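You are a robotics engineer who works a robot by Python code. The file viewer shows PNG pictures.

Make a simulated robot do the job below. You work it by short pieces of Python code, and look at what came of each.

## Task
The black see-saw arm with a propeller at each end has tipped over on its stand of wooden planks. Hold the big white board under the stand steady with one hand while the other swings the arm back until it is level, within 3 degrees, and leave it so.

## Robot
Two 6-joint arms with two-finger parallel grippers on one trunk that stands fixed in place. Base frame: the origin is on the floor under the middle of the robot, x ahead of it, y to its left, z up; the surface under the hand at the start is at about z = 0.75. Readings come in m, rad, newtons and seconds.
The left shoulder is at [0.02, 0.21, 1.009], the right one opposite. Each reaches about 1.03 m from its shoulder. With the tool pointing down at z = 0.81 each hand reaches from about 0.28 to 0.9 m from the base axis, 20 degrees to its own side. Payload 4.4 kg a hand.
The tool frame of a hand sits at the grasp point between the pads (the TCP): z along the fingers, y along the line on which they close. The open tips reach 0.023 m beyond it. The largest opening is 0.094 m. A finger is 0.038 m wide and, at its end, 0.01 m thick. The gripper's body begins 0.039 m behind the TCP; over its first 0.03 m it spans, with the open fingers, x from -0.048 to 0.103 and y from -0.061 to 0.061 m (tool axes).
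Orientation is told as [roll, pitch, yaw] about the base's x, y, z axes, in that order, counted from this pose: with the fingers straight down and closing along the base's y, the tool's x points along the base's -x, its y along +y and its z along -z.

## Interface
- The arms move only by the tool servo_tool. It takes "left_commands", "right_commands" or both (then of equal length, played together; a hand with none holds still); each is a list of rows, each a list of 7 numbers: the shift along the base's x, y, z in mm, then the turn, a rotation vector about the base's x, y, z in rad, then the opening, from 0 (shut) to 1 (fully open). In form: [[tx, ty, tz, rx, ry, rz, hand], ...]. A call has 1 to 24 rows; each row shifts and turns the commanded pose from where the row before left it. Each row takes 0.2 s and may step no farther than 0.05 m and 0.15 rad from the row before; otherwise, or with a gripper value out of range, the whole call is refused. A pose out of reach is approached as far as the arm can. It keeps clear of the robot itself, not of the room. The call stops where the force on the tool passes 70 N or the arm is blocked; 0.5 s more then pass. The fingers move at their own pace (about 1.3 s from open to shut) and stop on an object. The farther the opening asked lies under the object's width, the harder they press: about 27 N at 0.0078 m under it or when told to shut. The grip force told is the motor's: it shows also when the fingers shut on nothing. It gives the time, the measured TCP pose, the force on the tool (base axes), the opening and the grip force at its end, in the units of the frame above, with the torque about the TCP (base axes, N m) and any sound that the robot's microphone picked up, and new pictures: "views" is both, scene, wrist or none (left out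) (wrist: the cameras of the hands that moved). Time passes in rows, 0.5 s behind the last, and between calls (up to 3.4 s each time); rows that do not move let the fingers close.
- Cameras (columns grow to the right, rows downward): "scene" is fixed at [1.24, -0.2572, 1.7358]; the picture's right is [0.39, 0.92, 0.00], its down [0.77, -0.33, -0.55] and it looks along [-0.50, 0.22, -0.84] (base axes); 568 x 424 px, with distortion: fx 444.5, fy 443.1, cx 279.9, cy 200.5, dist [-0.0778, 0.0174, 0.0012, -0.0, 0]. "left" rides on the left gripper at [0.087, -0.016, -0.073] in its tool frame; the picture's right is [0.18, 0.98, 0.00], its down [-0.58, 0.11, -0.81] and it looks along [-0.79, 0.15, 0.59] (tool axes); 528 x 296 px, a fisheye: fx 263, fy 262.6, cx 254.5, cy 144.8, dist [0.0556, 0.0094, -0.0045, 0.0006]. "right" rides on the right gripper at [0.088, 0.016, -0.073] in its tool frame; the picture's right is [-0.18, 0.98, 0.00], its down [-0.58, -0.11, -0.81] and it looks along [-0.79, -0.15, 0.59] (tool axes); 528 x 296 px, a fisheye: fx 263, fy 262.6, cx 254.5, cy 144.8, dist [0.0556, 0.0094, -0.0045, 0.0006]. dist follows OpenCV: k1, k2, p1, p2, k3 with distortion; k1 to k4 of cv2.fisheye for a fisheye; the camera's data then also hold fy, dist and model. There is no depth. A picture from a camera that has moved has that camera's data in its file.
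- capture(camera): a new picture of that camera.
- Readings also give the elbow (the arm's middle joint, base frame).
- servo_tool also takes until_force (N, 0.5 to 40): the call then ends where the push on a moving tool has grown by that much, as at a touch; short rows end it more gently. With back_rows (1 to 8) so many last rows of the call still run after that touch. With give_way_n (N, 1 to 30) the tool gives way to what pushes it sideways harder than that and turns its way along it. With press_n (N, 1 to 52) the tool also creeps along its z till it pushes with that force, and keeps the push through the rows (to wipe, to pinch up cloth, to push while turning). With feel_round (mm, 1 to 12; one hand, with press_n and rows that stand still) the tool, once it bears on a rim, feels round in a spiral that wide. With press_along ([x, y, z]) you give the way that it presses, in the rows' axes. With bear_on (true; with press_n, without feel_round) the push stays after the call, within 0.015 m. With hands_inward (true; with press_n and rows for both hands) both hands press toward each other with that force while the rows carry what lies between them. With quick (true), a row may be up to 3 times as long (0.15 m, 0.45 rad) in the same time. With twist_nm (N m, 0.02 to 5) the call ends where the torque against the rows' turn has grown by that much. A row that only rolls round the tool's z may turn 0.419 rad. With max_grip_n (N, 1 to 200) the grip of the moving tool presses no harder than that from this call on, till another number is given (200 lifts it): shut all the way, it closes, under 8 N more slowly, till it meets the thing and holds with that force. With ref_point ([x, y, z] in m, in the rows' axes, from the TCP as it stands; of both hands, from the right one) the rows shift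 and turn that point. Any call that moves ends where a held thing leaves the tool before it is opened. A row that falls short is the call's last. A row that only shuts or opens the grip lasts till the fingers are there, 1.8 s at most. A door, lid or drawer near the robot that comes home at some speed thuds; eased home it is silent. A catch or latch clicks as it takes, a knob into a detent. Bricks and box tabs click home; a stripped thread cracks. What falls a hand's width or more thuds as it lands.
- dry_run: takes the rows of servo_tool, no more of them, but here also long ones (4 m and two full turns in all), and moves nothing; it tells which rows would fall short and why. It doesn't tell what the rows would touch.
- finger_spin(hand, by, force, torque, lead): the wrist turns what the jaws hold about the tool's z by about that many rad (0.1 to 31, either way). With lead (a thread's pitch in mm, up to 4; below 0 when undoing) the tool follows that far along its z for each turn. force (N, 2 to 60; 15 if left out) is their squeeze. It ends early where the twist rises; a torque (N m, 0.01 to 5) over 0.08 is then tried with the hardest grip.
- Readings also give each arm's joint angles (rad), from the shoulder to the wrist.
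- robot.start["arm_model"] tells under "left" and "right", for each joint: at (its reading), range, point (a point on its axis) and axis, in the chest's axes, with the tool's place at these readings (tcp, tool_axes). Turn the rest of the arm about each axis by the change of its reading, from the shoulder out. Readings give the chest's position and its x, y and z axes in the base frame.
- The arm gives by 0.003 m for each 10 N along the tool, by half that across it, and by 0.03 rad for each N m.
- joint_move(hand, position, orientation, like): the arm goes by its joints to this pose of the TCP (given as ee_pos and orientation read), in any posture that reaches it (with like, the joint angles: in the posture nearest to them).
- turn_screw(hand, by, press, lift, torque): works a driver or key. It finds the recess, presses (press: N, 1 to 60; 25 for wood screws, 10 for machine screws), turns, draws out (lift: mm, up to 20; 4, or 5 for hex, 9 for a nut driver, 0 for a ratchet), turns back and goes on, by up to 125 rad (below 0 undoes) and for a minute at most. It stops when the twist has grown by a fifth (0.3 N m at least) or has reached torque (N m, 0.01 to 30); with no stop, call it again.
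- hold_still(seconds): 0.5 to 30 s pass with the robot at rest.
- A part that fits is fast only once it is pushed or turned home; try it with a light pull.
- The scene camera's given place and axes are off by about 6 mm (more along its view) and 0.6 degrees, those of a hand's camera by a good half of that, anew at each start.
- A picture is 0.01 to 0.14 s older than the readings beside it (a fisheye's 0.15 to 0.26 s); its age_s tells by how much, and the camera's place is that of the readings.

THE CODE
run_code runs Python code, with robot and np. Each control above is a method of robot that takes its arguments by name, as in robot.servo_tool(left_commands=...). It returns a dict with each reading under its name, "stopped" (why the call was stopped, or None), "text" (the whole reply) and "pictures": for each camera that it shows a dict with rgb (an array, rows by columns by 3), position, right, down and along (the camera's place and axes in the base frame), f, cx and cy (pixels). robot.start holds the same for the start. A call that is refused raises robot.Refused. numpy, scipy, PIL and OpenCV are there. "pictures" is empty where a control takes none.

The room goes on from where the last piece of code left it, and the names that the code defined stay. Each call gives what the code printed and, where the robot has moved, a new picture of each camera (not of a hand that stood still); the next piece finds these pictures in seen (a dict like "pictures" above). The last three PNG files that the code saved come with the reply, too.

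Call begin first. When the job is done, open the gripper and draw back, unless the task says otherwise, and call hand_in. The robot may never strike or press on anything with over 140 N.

Request:
begin()

```text
The code runs in /workdir/runs/start0.
t: 0.0
left_ee_pos: [0.575, 0.2508, 1.1364]
left_orientation: [-0.002, -0.004, 0.001]
left_ft_force: [-0.8, 0.1, -0.7]
left_moment: [0.0, -0.01, -0.02]
left_gripper_width: 0.0939
left_grip_force: 0.1
left_joint angles: [-0.236, 0.351, 0.0, 1.735, -0.372, 1.162, 0.401]
left_elbow: [0.2135, 0.3143, 1.4236]
right_ee_pos: [0.6124, -0.257, 1.1655]
right_orientation: [0.0, 0.0, 0.0]
right_ft_force: [0.2, 0.0, -0.1]
right_moment: [-0.03, 0.02, -0.02]
right_gripper_width: 0.0942
right_grip_force: 0.0
right_joint angles: [-0.229, 0.414, 0.0, 1.555, -0.356, 1.274, 0.351]
right_elbow: [0.2385, -0.3011, 1.4126]
chest position: [0.0004, -0.001, 1.0086]
chest axes: [[1.0, 0.0, 0.0], [0.0, 1.0, 0.0], [0.0, 0.0, 1.0]]
at 0 s; pictures: scene, right, left
```

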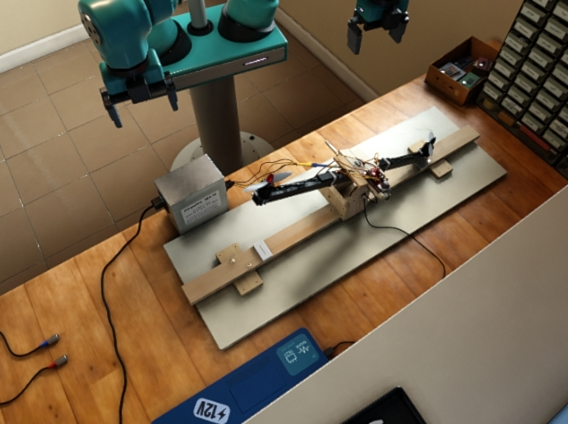

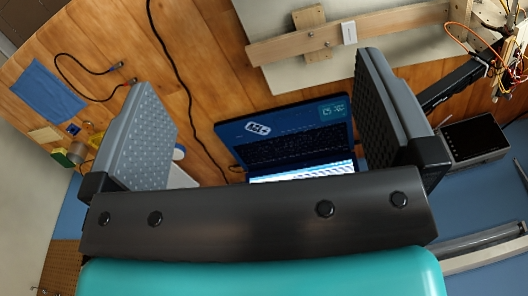

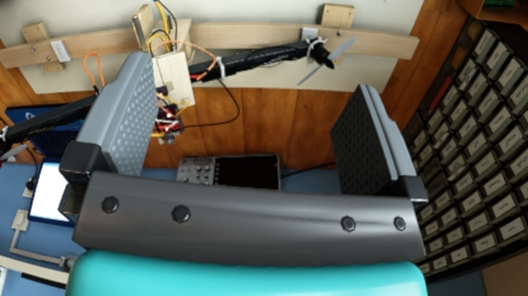

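```python
from PIL import Image
import cv2
s=robot.start
print(s.keys())
for k,p in s['pictures'].items():
    print(k,{a:b for a,b in p.items() if a!='rgb'}, p['rgb'].shape)
print(s['arm_model'])
def big(rgb,name,box=None,sc=3):
    im=Image.fromarray(rgb)
    if box: im=im.crop(box)
    im=im.resize((int(im.width*sc),int(im.height*sc)),Image.LANCZOS); im.save(name)
big(s['pictures']['scene']['rgb'],'a.png',(140,80,540,370),4)
big(s['pictures']['left']['rgb'],'b.png',None,3)
big(s['pictures']['right']['rgb'],'c.png',None,3)
```

```text
dict_keys(['stopped', 'text', 't', 'left_ee_pos', 'left_orientation', 'left_ft_force', 'left_moment', 'left_gripper_width', 'left_grip_force', 'left_joint angles', 'left_elbow', 'right_ee_pos', 'right_orientation', 'right_ft_force', 'right_moment', 'right_gripper_width', 'right_grip_force', 'right_joint angles', 'right_elbow', 'chest position', 'chest axes', 'pictures', 'arm_model'])
scene {'position': array([ 1.24  , -0.2572,  1.7358]), 'right': array([0.3938, 0.9192, 0.    ]), 'down': array([ 0.7694, -0.3296, -0.5472]), 'along': array([-0.503 ,  0.2155, -0.837 ]), 'f': 444.5, 'cx': 279.9, 'cy': 200.5, 'fy': 443.1, 'dist': array([-0.0778,  0.0174,  0.0012, -0.    ,  0.    ]), 'model': 'radial', 'age_s': 0.04} (424, 568, 3)
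right {'position': array([ 0.5248, -0.2416,  1.2383]), 'right': array([ 1.850e-01,  9.827e-01, -7.000e-04]), 'down': array([ 0.5814, -0.1089,  0.8063]), 'along': array([ 0.7923, -0.1495, -0.5915]), 'f': 263.0, 'cx': 254.5, 'cy': 144.8, 'fy': 262.6, 'dist': array([ 0.0556,  0.0094, -0.0045,  0.0006]), 'model': 'fisheye', 'age_s': 0.172} (296, 528, 3)
left {'position': array([0.4862, 0.236 , 1.207 ]), 'right': array([-0.1856,  0.9826, -0.0015]), 'down': array([0.5793, 0.1106, 0.8076]), 'along': array([ 0.7937,  0.149 , -0.5897]), 'f': 263.0, 'cx': 254.5, 'cy': 144.8, 'fy': 262.6, 'dist': array([ 0.0556,  0.0094, -0.0045,  0.0006]), 'model': 'fisheye', 'age_s': 0.191} (296, 528, 3)
{'left': {'at': [-0.23475, 0.35116, 0.0, 1.73538, -0.37106, 1.16291, 0.40143], 'range': [[-2.25147, 2.25147], [-1.46608, 2.05949], [0.0, 0.0], [0.03491, 2.56563], [-2.86234, 2.86234], [-2.00713, 2.00713], [-3.00197, 3.00197]], 'point': [[0.02, 0.1484, -0.1677], [0.02, 0.2096, 0.0], [0.0669, 0.2442, 0.1276], [0.2139, 0.3118, 0.4151], [0.3338, 0.277, 0.4036], [0.5745, 0.2516, 0.3044], [0.5747, 0.2515, 0.2344]], 'axis': [[0.0, 0.3429, 0.9394], [0.2326, 0.9136, -0.3335], [0.0, 0.0, 0.0], [0.2326, 0.9136, -0.3335], [-0.8461, 0.3592, 0.3938], [0.3907, 0.9205, -0.0002], [-0.0028, 0.0014, 1.0]], 'slides': [False, False, False, False, False, False, False], 'tcp': [0.575, 0.2513, 0.1274], 'tool_axes': [[-1.0, -0.0001, -0.0028], [-0.0001, 1.0, -0.0014], [0.0028, -0.0014, -1.0]]}, 'right': {'at': [-0.22881, 0.41364, 0.0, 1.55509, -0.35675, 1.27409, 0.35151], 'range': [[-2.25147, 2.25147], [-1.46608, 2.05949], [0.0, 0.0], [0.03491, 2.56563], [-2.86234, 2.86234], [-2.00713, 2.00713], [-3.00197, 3.00197]], 'point': [[0.02, -0.1484, -0.1677], [0.02, -0.2096, 0.0], [0.0749, -0.2417, 0.125], [0.2396, -0.3027, 0.4043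], [0.3615, -0.2733, 0.4063], [0.612, -0.2567, 0.3327], [0.612, -0.2567, 0.2627]], 'axis': [[0.0, 0.3429, -0.9394], [-0.2268, 0.9149, 0.334], [0.0, 0.0, 0.0], [-0.2268, 0.9149, 0.334], [0.8978, 0.3293, -0.2924], [-0.3443, 0.9389, 0.0], [0.0, 0.0, -1.0]], 'slides': [False, False, False, False, False, False, False], 'tcp': [0.612, -0.2567, 0.1557], 'tool_axes': [[-1.0, 0.0, 0.0], [0.0, 1.0, 0.0], [0.0, 0.0, -1.0]]}}
at 0 s; pictures: a.png, b.png, c.png
```

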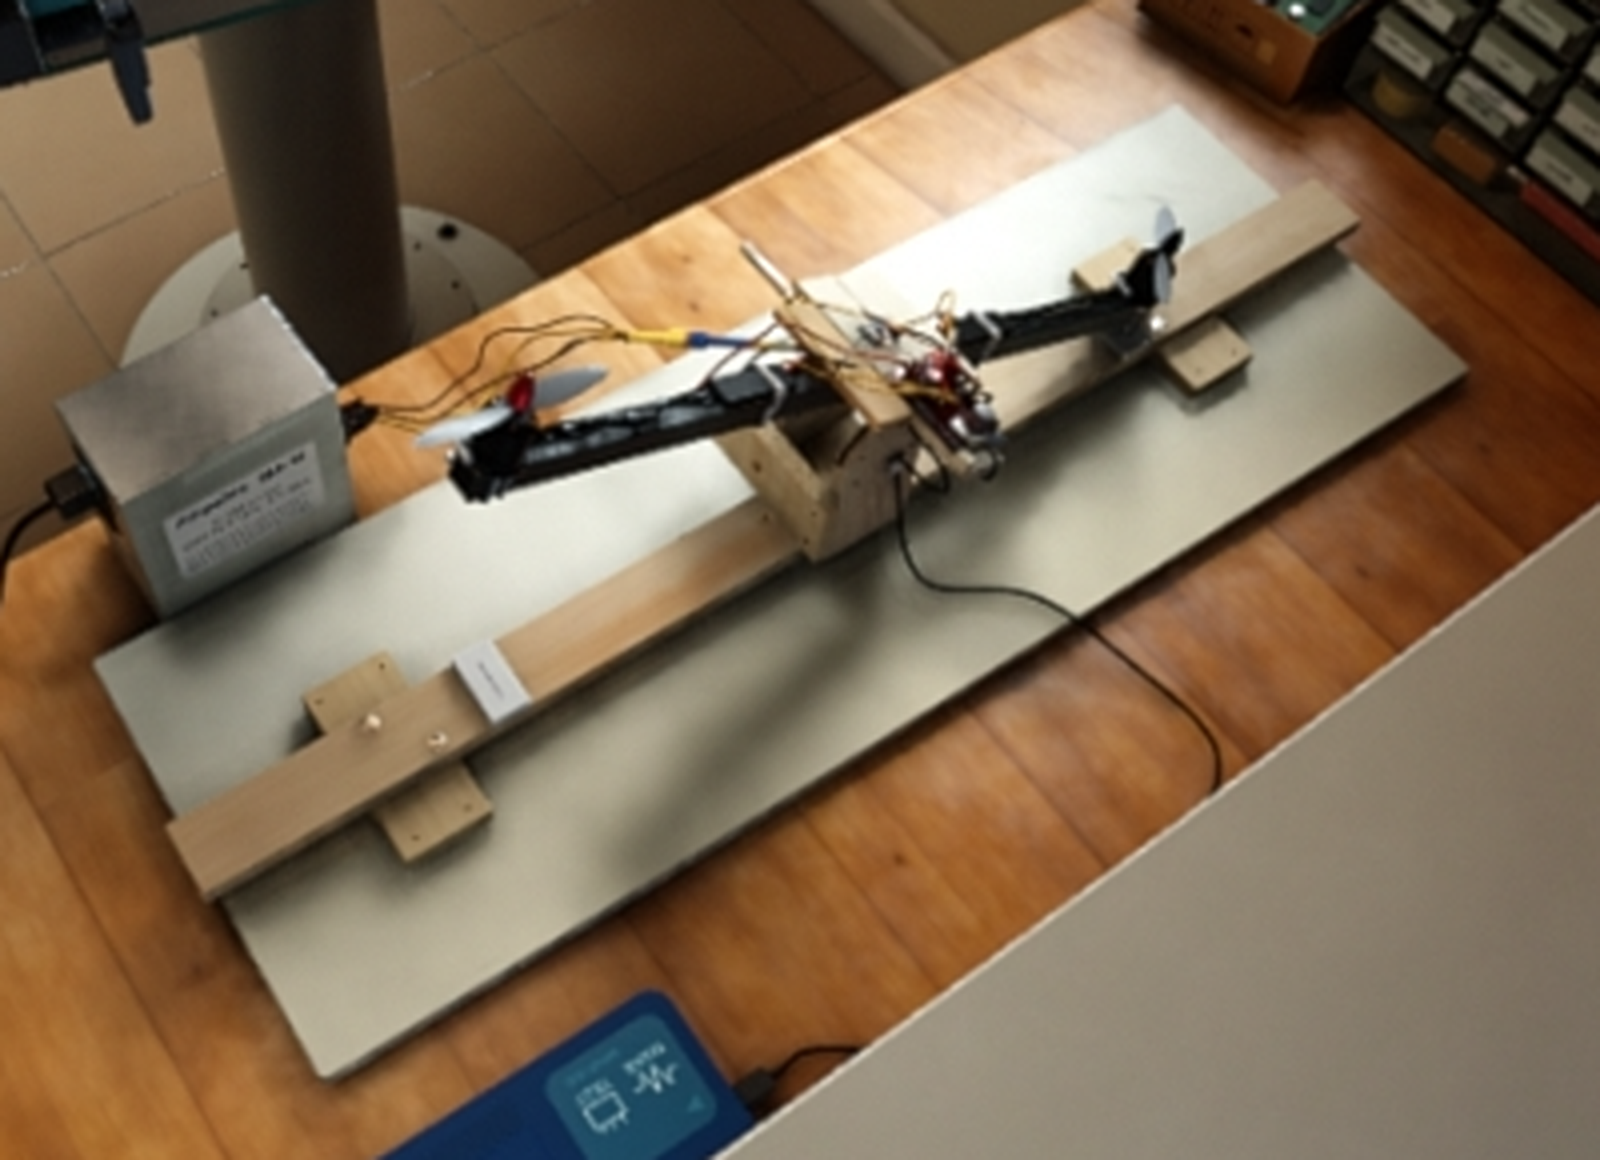

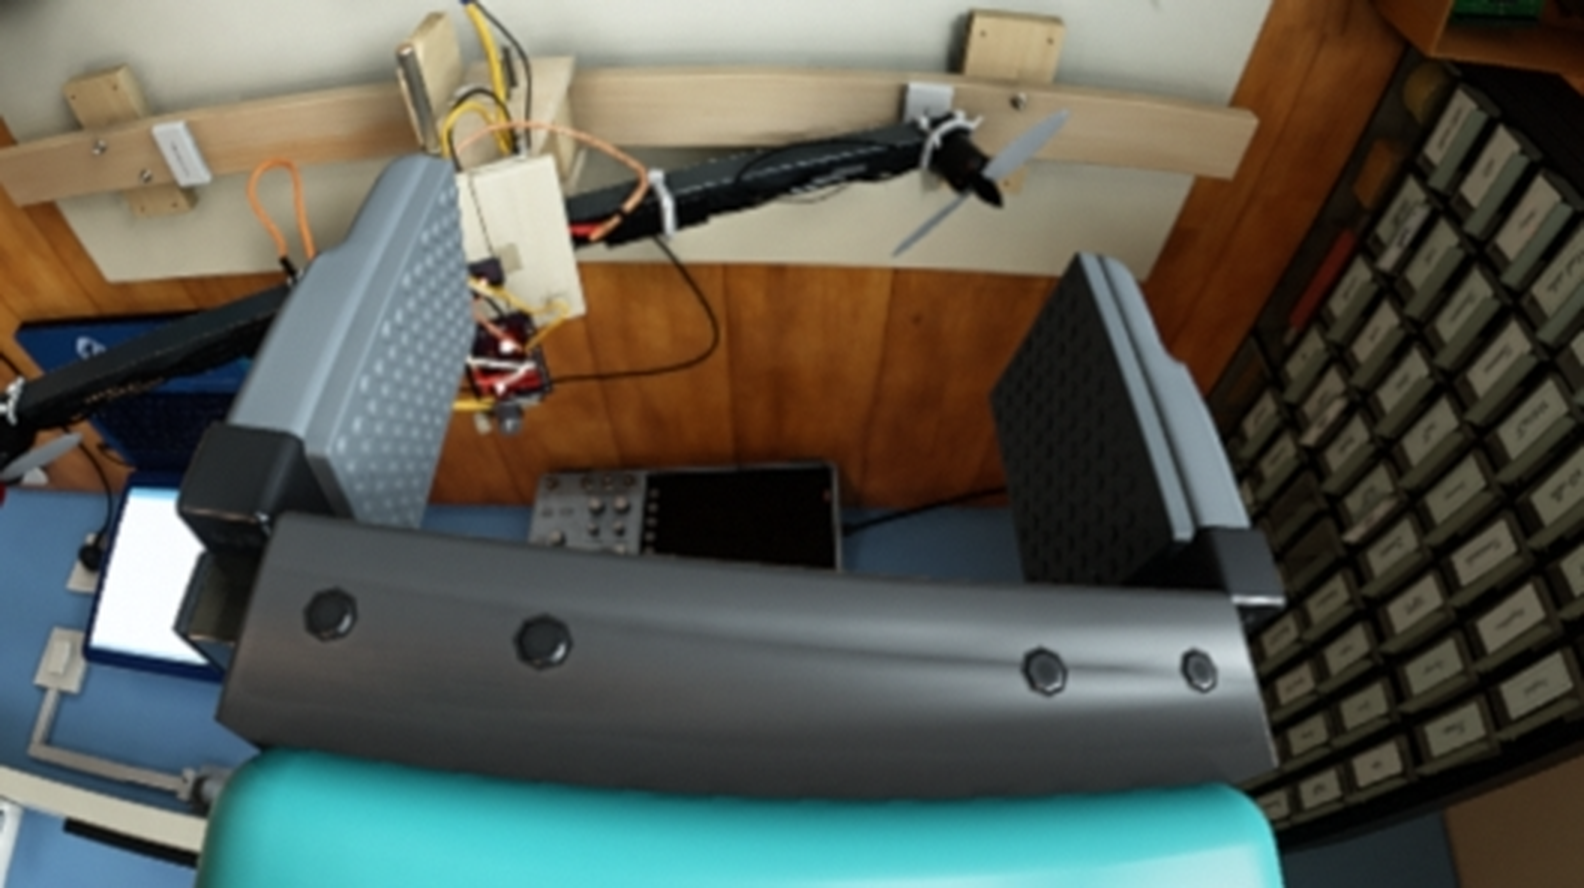

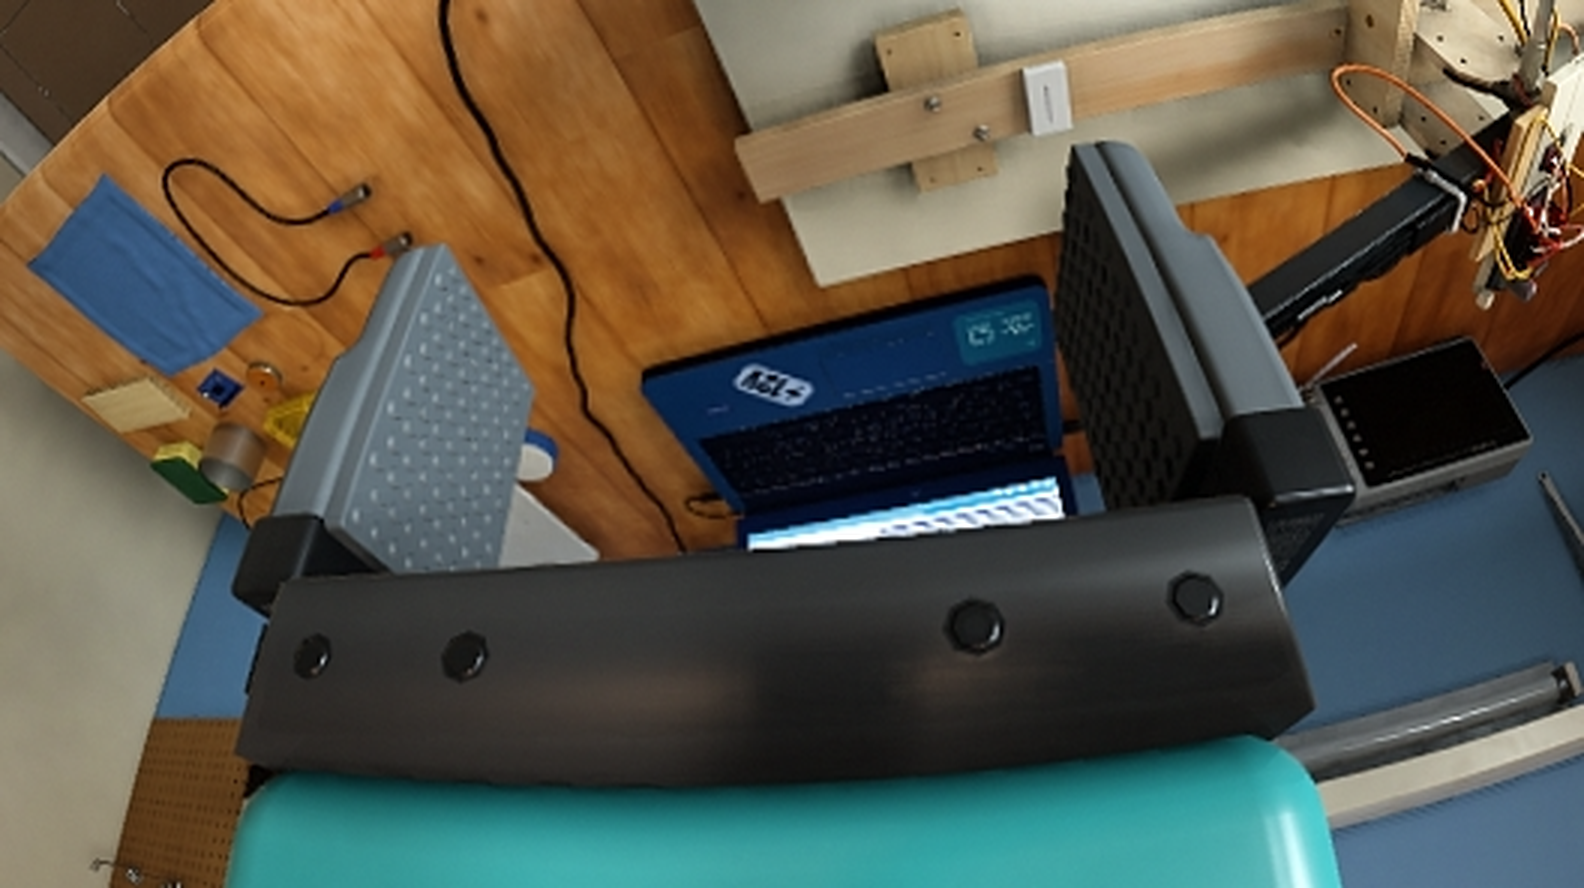

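```python
def K(p): return np.array([[p['f'],0,p['cx']],[0,p['fy'],p['cy']],[0,0,1.]])
def Rm(p): return np.array([p['right'],p['down'],p['along']]).T
def ray(p,uv):
    a=np.array(uv,float).reshape(1,1,2)
    if p['model']=='fisheye': n=cv2.fisheye.undistortPoints(a,K(p),np.array(p['dist'],float))
    else: n=cv2.undistortPoints(a,K(p),np.array(p['dist'],float))
    d=Rm(p)@np.array([n[0,0,0],n[0,0,1],1.]); return np.array(p['position']),d/np.linalg.norm(d)
def proj(p,X):
    X=np.atleast_2d(np.array(X,float)); c=(X-p['position'])@Rm(p)
    if p['model']=='fisheye':
        r=np.hypot(c[:,0],c[:,1]); th=np.arctan2(r,c[:,2]); k=p['dist']
        td=th*(1+k[0]*th**2+k[1]*th**4+k[2]*th**6+k[3]*th**8)
        return np.c_[p['f']*td*c[:,0]/r+p['cx'],p['fy']*td*c[:,1]/r+p['cy']]
    u,_=cv2.projectPoints(c.reshape(-1,1,3),np.zeros(3),np.zeros(3),K(p),np.array(p['dist'],float)); return u.reshape(-1,2)
def onz(p,uv,z):
    o,d=ray(p,uv); return o+d*(z-o[2])/d[2]
def tri(*obs):
    A=np.zeros((3,3));b=np.zeros(3);rs=[ray(p,uv) for p,uv in obs]
    for o,d in rs:
        M=np.eye(3)-np.outer(d,d);A+=M;b+=M@o
    X=np.linalg.solve(A,b)
    return X,[float(np.linalg.norm(np.cross(X-o,d))) for o,d in rs]
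np.set_printoptions(precision=4,suppress=True)
S0,L0,R0=[s['pictures'][k] for k in('scene','left','right')]
sa=lambda u,v:(140+u/4-.5,80+v/4-.5)
w=lambda u,v:(u/3-.5,v/3-.5)
for n,uv in dict(nr=(95,662),fr=(328,1076),fl=(1468,370),nl=(1175,103)).items(): print(n,onz(S0,sa(*uv),0.762))
print('board fr',tri((S0,sa(328,1076)),(R0,w(820,287)),(L0,w(108,281))))
print('board fl',tri((S0,sa(1468,370)),(L0,w(1143,277))))
print('screw1',tri((S0,sa(372,720)),(R0,w(934,103)),(L0,w(99,148))))
print('screw2',tri((S0,sa(437,740)),(R0,w(982,133)),(L0,w(146,176))))
print('left spinner',tri((S0,sa(1178,232)),(L0,w(1000,203))))
print('left arm tie',tri((S0,sa(985,325)),(L0,w(664,200))))
print('right arm tie',tri((S0,sa(772,385)),(R0,w(1450,195))))
print('right end',tri((S0,sa(480,470)),(L0,w(10,405))))
print('rod end',tri((S0,sa(748,247)),(L0,w(405,52))))
```

```text
nr [ 0.6623 -0.3231  0.762 ]
fr [ 0.9578 -0.2738  0.762 ]
fl [0.8158 0.6128 0.762 ]
nl [0.5167 0.5688 0.762 ]
board fr (array([ 0.9607, -0.2755,  0.7667]), [0.0023312208519454597, 0.004220909961247609, 0.0027453501813079523])
board fl (array([0.8177, 0.6062, 0.7645]), [0.003293114809216611, 0.0032931148092165507])
screw1 (array([ 0.7873, -0.1821,  0.7993]), [0.002376325143848248, 0.0025505135849854415, 0.002831101226783568])
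screw2 (array([ 0.8135, -0.1515,  0.7976]), [0.0027186794644514776, 0.0030382826134340898, 0.0031674386062169827])
left spinner (array([0.7031, 0.4019, 0.8797]), [0.0013884227514528904, 0.001388422751452567])
left arm tie (array([0.7278, 0.2349, 0.894 ]), [0.005004226914452205, 0.0050042269144523295])
right arm tie (array([0.7602, 0.0711, 0.9585]), [0.002197408799838404, 0.0021974087998385254])
right end (array([ 0.7869, -0.1041,  1.0176]), [0.001993497443300307, 0.001993497443300543])
rod end (array([0.6404, 0.1209, 0.9252]), [0.0001275766177009976, 0.00012757661770092092])
at 0 s; pictures: none, as the robot has not moved
```

```python
from scipy.spatial.transform import Rotation as Rot
last=dict(s)
def ori(h): return Rot.from_euler('xyz',last[h+'_orientation'])
def rows_to(h,pos=None,R=None,g=None,step=0.03,rstep=0.1,n=None):
    p0=np.array(last[h+'_ee_pos']); dp=np.zeros(3) if pos is None else np.array(pos)-p0
    rv=np.zeros(3) if R is None else (R*ori(h).inv()).as_rotvec()
    if n is None: n=max(1,int(np.ceil(max(np.linalg.norm(dp)/step,np.linalg.norm(rv)/rstep))))
    if g is None: g=G[h]
    G[h]=g
    return [[*(dp/n*1000),*(rv/n),g] for _ in range(n)]
G={'left':1.,'right':1.}
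def show(r,hs=('left','right')):
    print('t',r['t'],'stopped',r['stopped'])
    for h in hs:
        if h+'_ee_pos' in r: print(h,np.array(r[h+'_ee_pos']),np.array(r[h+'_orientation']),'F',r[h+'_ft_force'],'M',r[h+'_moment'],'w',r[h+'_gripper_width'],r[h+'_grip_force'],'elbow',r[h+'_elbow'])
def sv(**k):
    for a in ('left_commands','right_commands'):
        if a in k: k[a]=[[float(x) for x in row] for row in k[a]]
    r=robot.servo_tool(**k); last.update(r); return r
def E(r,p,y): return Rot.from_euler('xyz',[r,p,y],degrees=True)
Lr=rows_to('left',[0.47,0.27,1.08],E(0,-15,0),n=10)
Rr=rows_to('right',[0.53,-0.10,1.12],E(0,-15,15),n=10)
print(robot.dry_run(left_commands=[[float(x) for x in a] for a in Lr],right_commands=[[float(x) for x in a] for a in Rr])['text'])
r=sv(left_commands=Lr,right_commands=Rr,views='both'); print(r['text'])
P1=r['pictures']
big(P1['left']['rgb'],'b.png');big(P1['right']['rgb'],'c.png')
```

```text
every row is in reach
t: 2.5
left_ee_pos: [0.4692, 0.2692, 1.0811]
left_orientation: [0.002, -0.257, -0.001]
left_ft_force: [0.3, -0.4, 0.2]
left_moment: [-0.02, -0.01, 0.0]
left_gripper_width: 0.0939
left_grip_force: 0.1
left_joint angles: [-0.206, 0.099, 0.0, 2.29, -0.66, 0.667, 0.67]
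left_elbow: [0.1056, 0.351, 1.449]
right_ee_pos: [0.5301, -0.0992, 1.1181]
right_orientation: [-0.003, -0.262, 0.259]
right_ft_force: [0.3, 0.6, 0.8]
right_moment: [0.02, -0.01, 0.01]
right_gripper_width: 0.0942
right_grip_force: 0.0
right_joint angles: [-0.508, 0.305, 0.0, 2.04, -0.538, 0.778, 0.586]
right_elbow: [0.1753, -0.2762, 1.4484]
left joints allow a turn about the tool's z of: [3.665, -2.269]
right joints allow a turn about the tool's z of: [2.443, -3.491]
chest position: [0.0004, -0.001, 1.0086]
chest axes: [[1.0, -0.0001, 0.0], [0.0001, 1.0, 0.0], [0.0, 0.0, 1.0]]
at 2 s; pictures: scene, right, left, b.png, c.png
```

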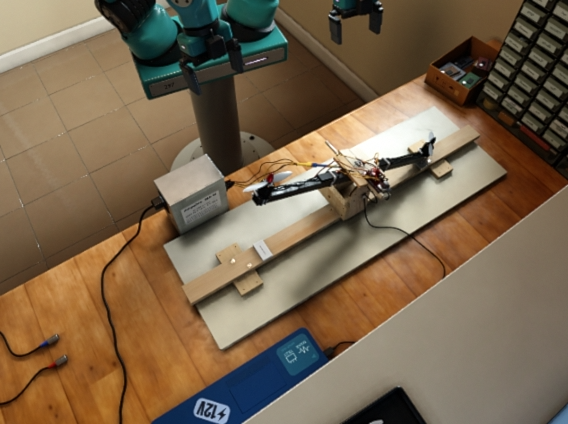

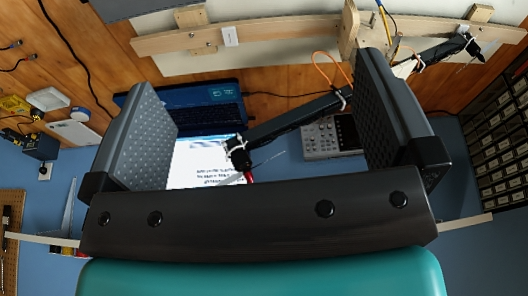

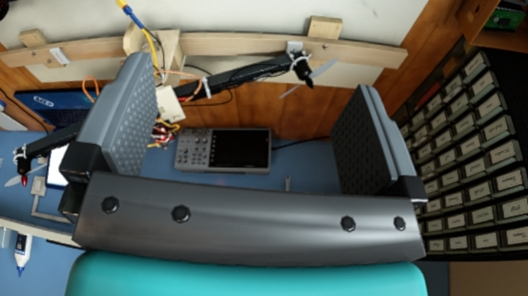

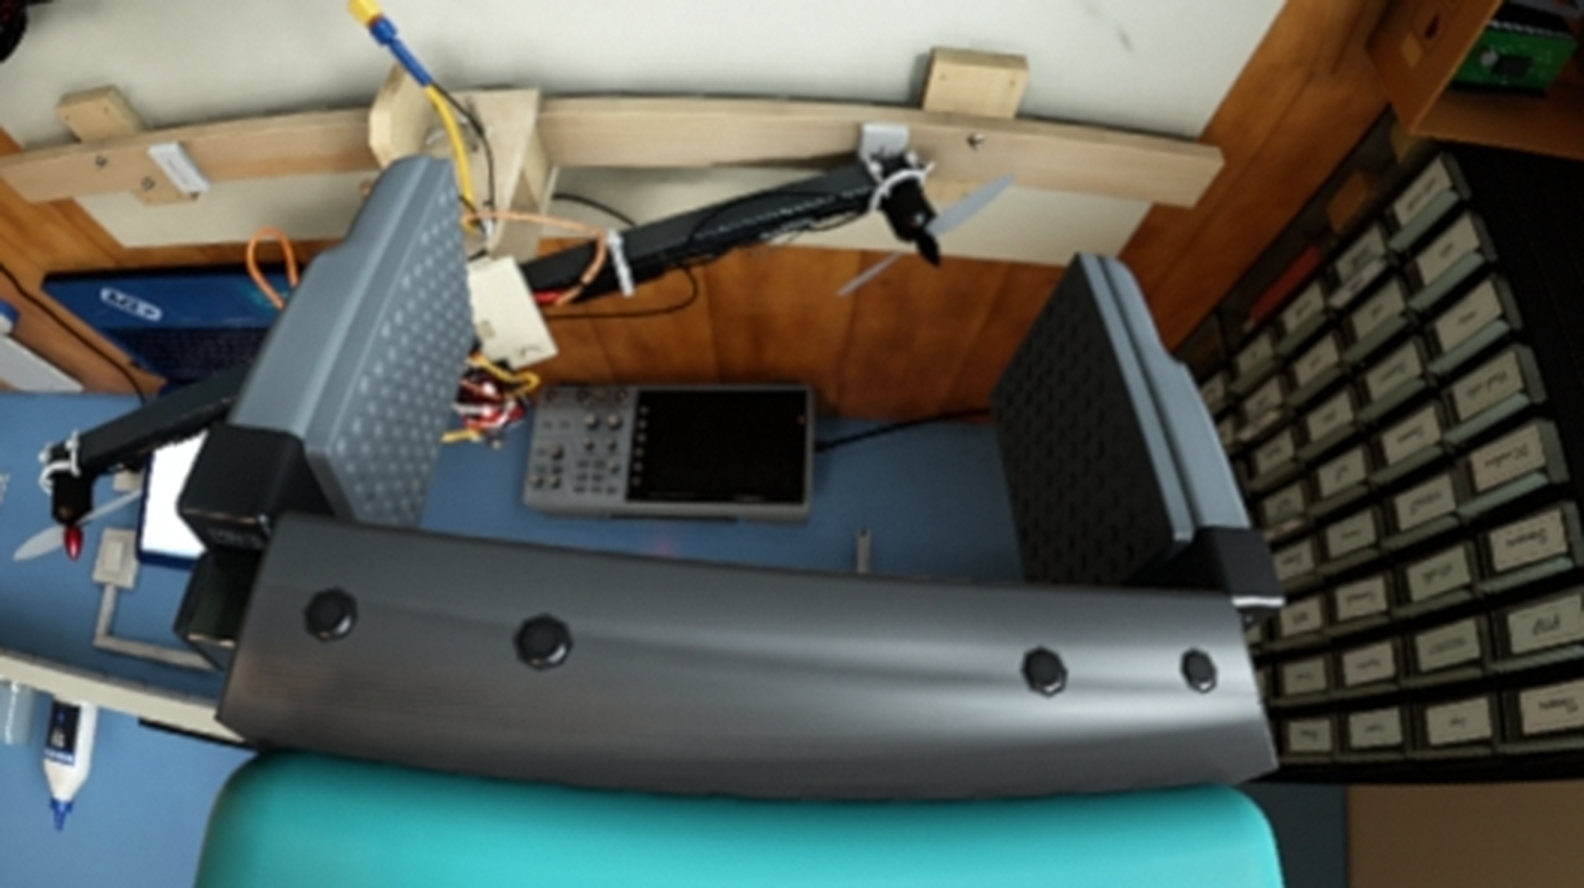

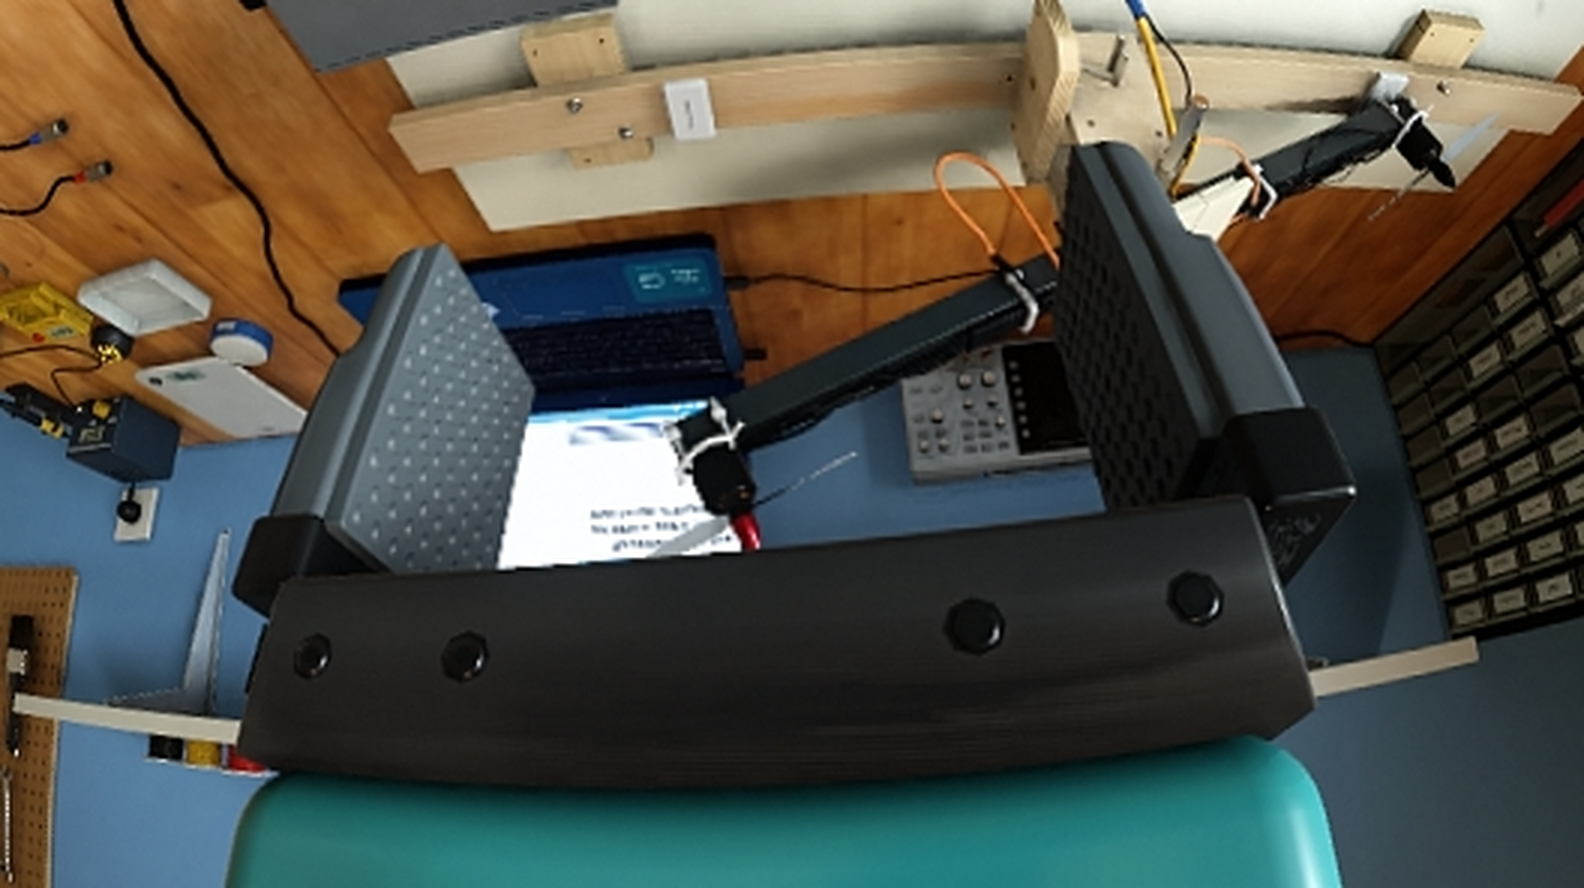

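```python
Rr=rows_to('right',[0.52,0.04,1.07],E(0,-42,18),n=10)
Lr=rows_to('left',[0.50,0.38,1.05],E(0,-30,-10),n=10)
print(robot.dry_run(left_commands=[[float(x) for x in a] for a in Lr],right_commands=[[float(x) for x in a] for a in Rr])['text'])
r=sv(left_commands=Lr,right_commands=Rr,views='both'); show(r)
P2=r['pictures']
big(P2['left']['rgb'],'b.png');big(P2['right']['rgb'],'c.png')
```

```text
every row is in reach
t 5.0 stopped None
left [0.4998 0.3831 1.0487] [ 0.    -0.533 -0.175] F [0.2, 0.0, 0.3] M [0.01, 0.03, 0.02] w 0.0939 0.1 elbow [0.1105, 0.3793, 1.4351]
right [0.5191 0.0401 1.0716] [ 0.008 -0.733  0.315] F [0.2, 0.0, -0.4] M [0.03, -0.01, 0.03] w 0.0942 0.0 elbow [0.2165, -0.2388, 1.4322]
at 5 s; pictures: scene, right, left, b.png, c.png
```

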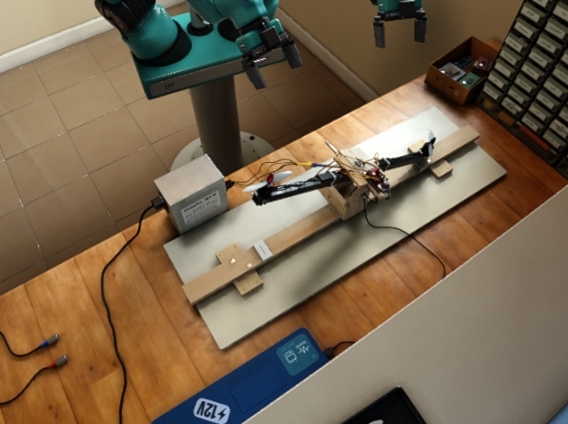

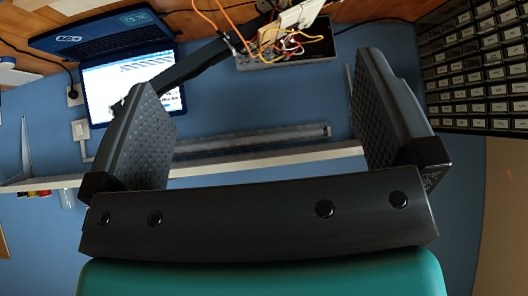

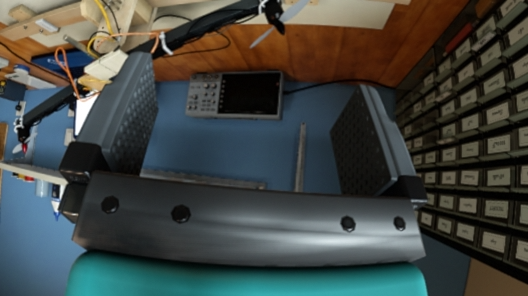

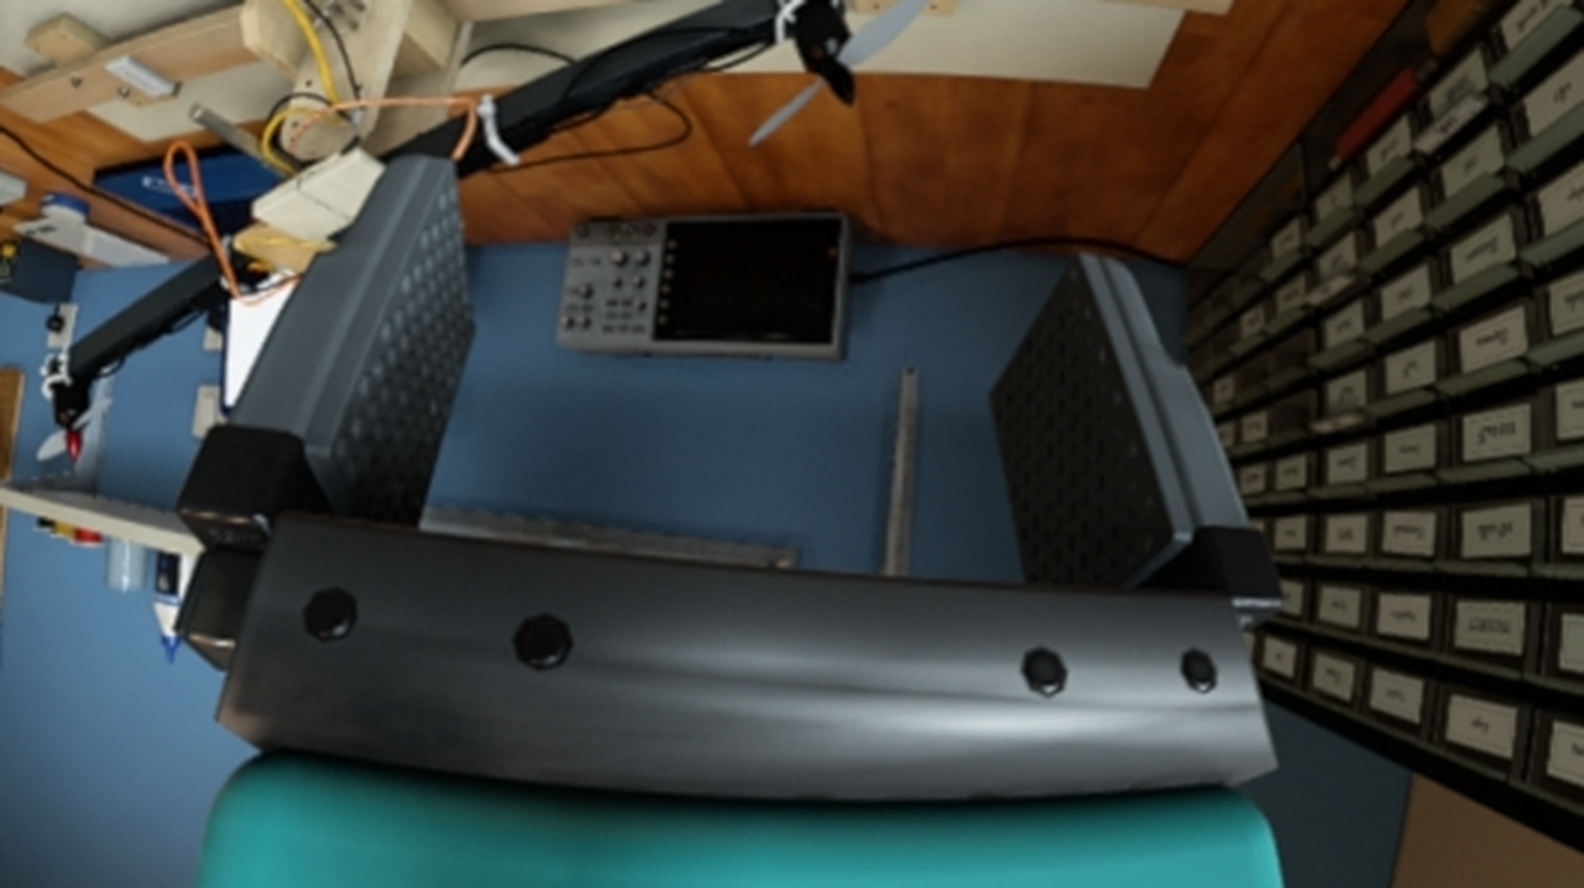

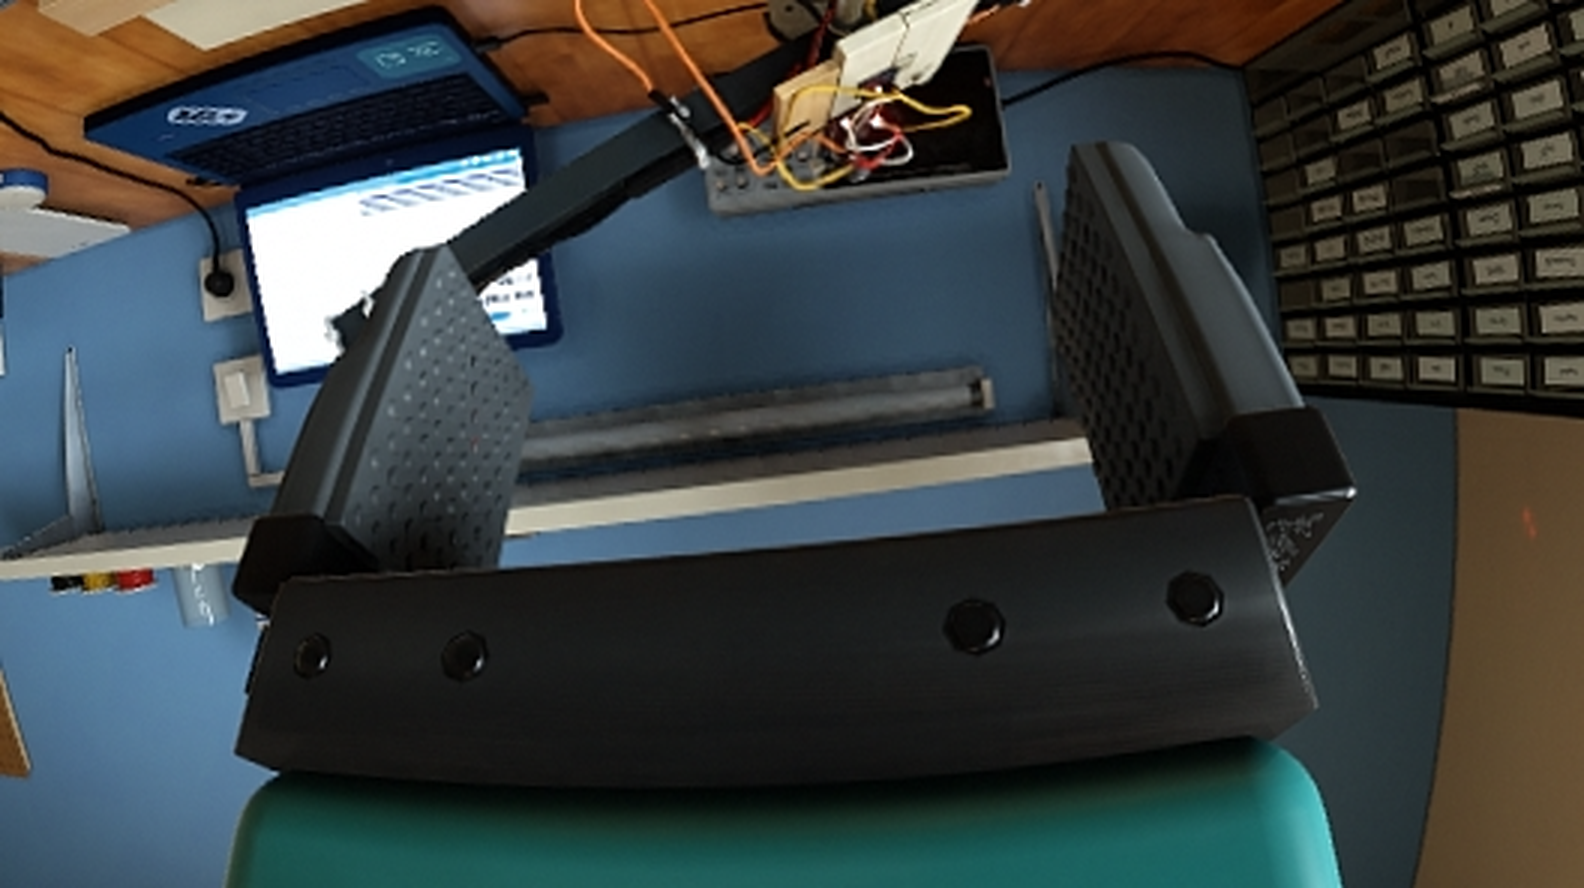

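```python
Rr=rows_to('right',[0.60,-0.06,1.06],E(0,-20,20),n=10)
Lr=rows_to('left',[0.52,0.25,1.0],E(0,-16,-25),n=10)
print(robot.dry_run(left_commands=[[float(x) for x in a] for a in Lr],right_commands=[[float(x) for x in a] for a in Rr])['text'])
r=sv(left_commands=Lr,right_commands=Rr,views='both'); show(r)
P3=r['pictures']
big(P3['left']['rgb'],'b.png');big(P3['right']['rgb'],'c.png')
```

```text
every row is in reach
t 7.5 stopped None
left [0.5202 0.2477 0.9999] [-0.005 -0.27  -0.429] F [1.0, 0.2, -0.5] M [-0.02, 0.01, -0.04] w 0.0939 0.1 elbow [0.1973, 0.3365, 1.4226]
right [ 0.6016 -0.0614  1.06  ] [-0.002 -0.347  0.349] F [0.2, -0.1, 0.0] M [-0.04, 0.0, 0.0] w 0.0942 0.1 elbow [0.2536, -0.2394, 1.4169]
at 8 s; pictures: scene, right, left, b.png, c.png
```

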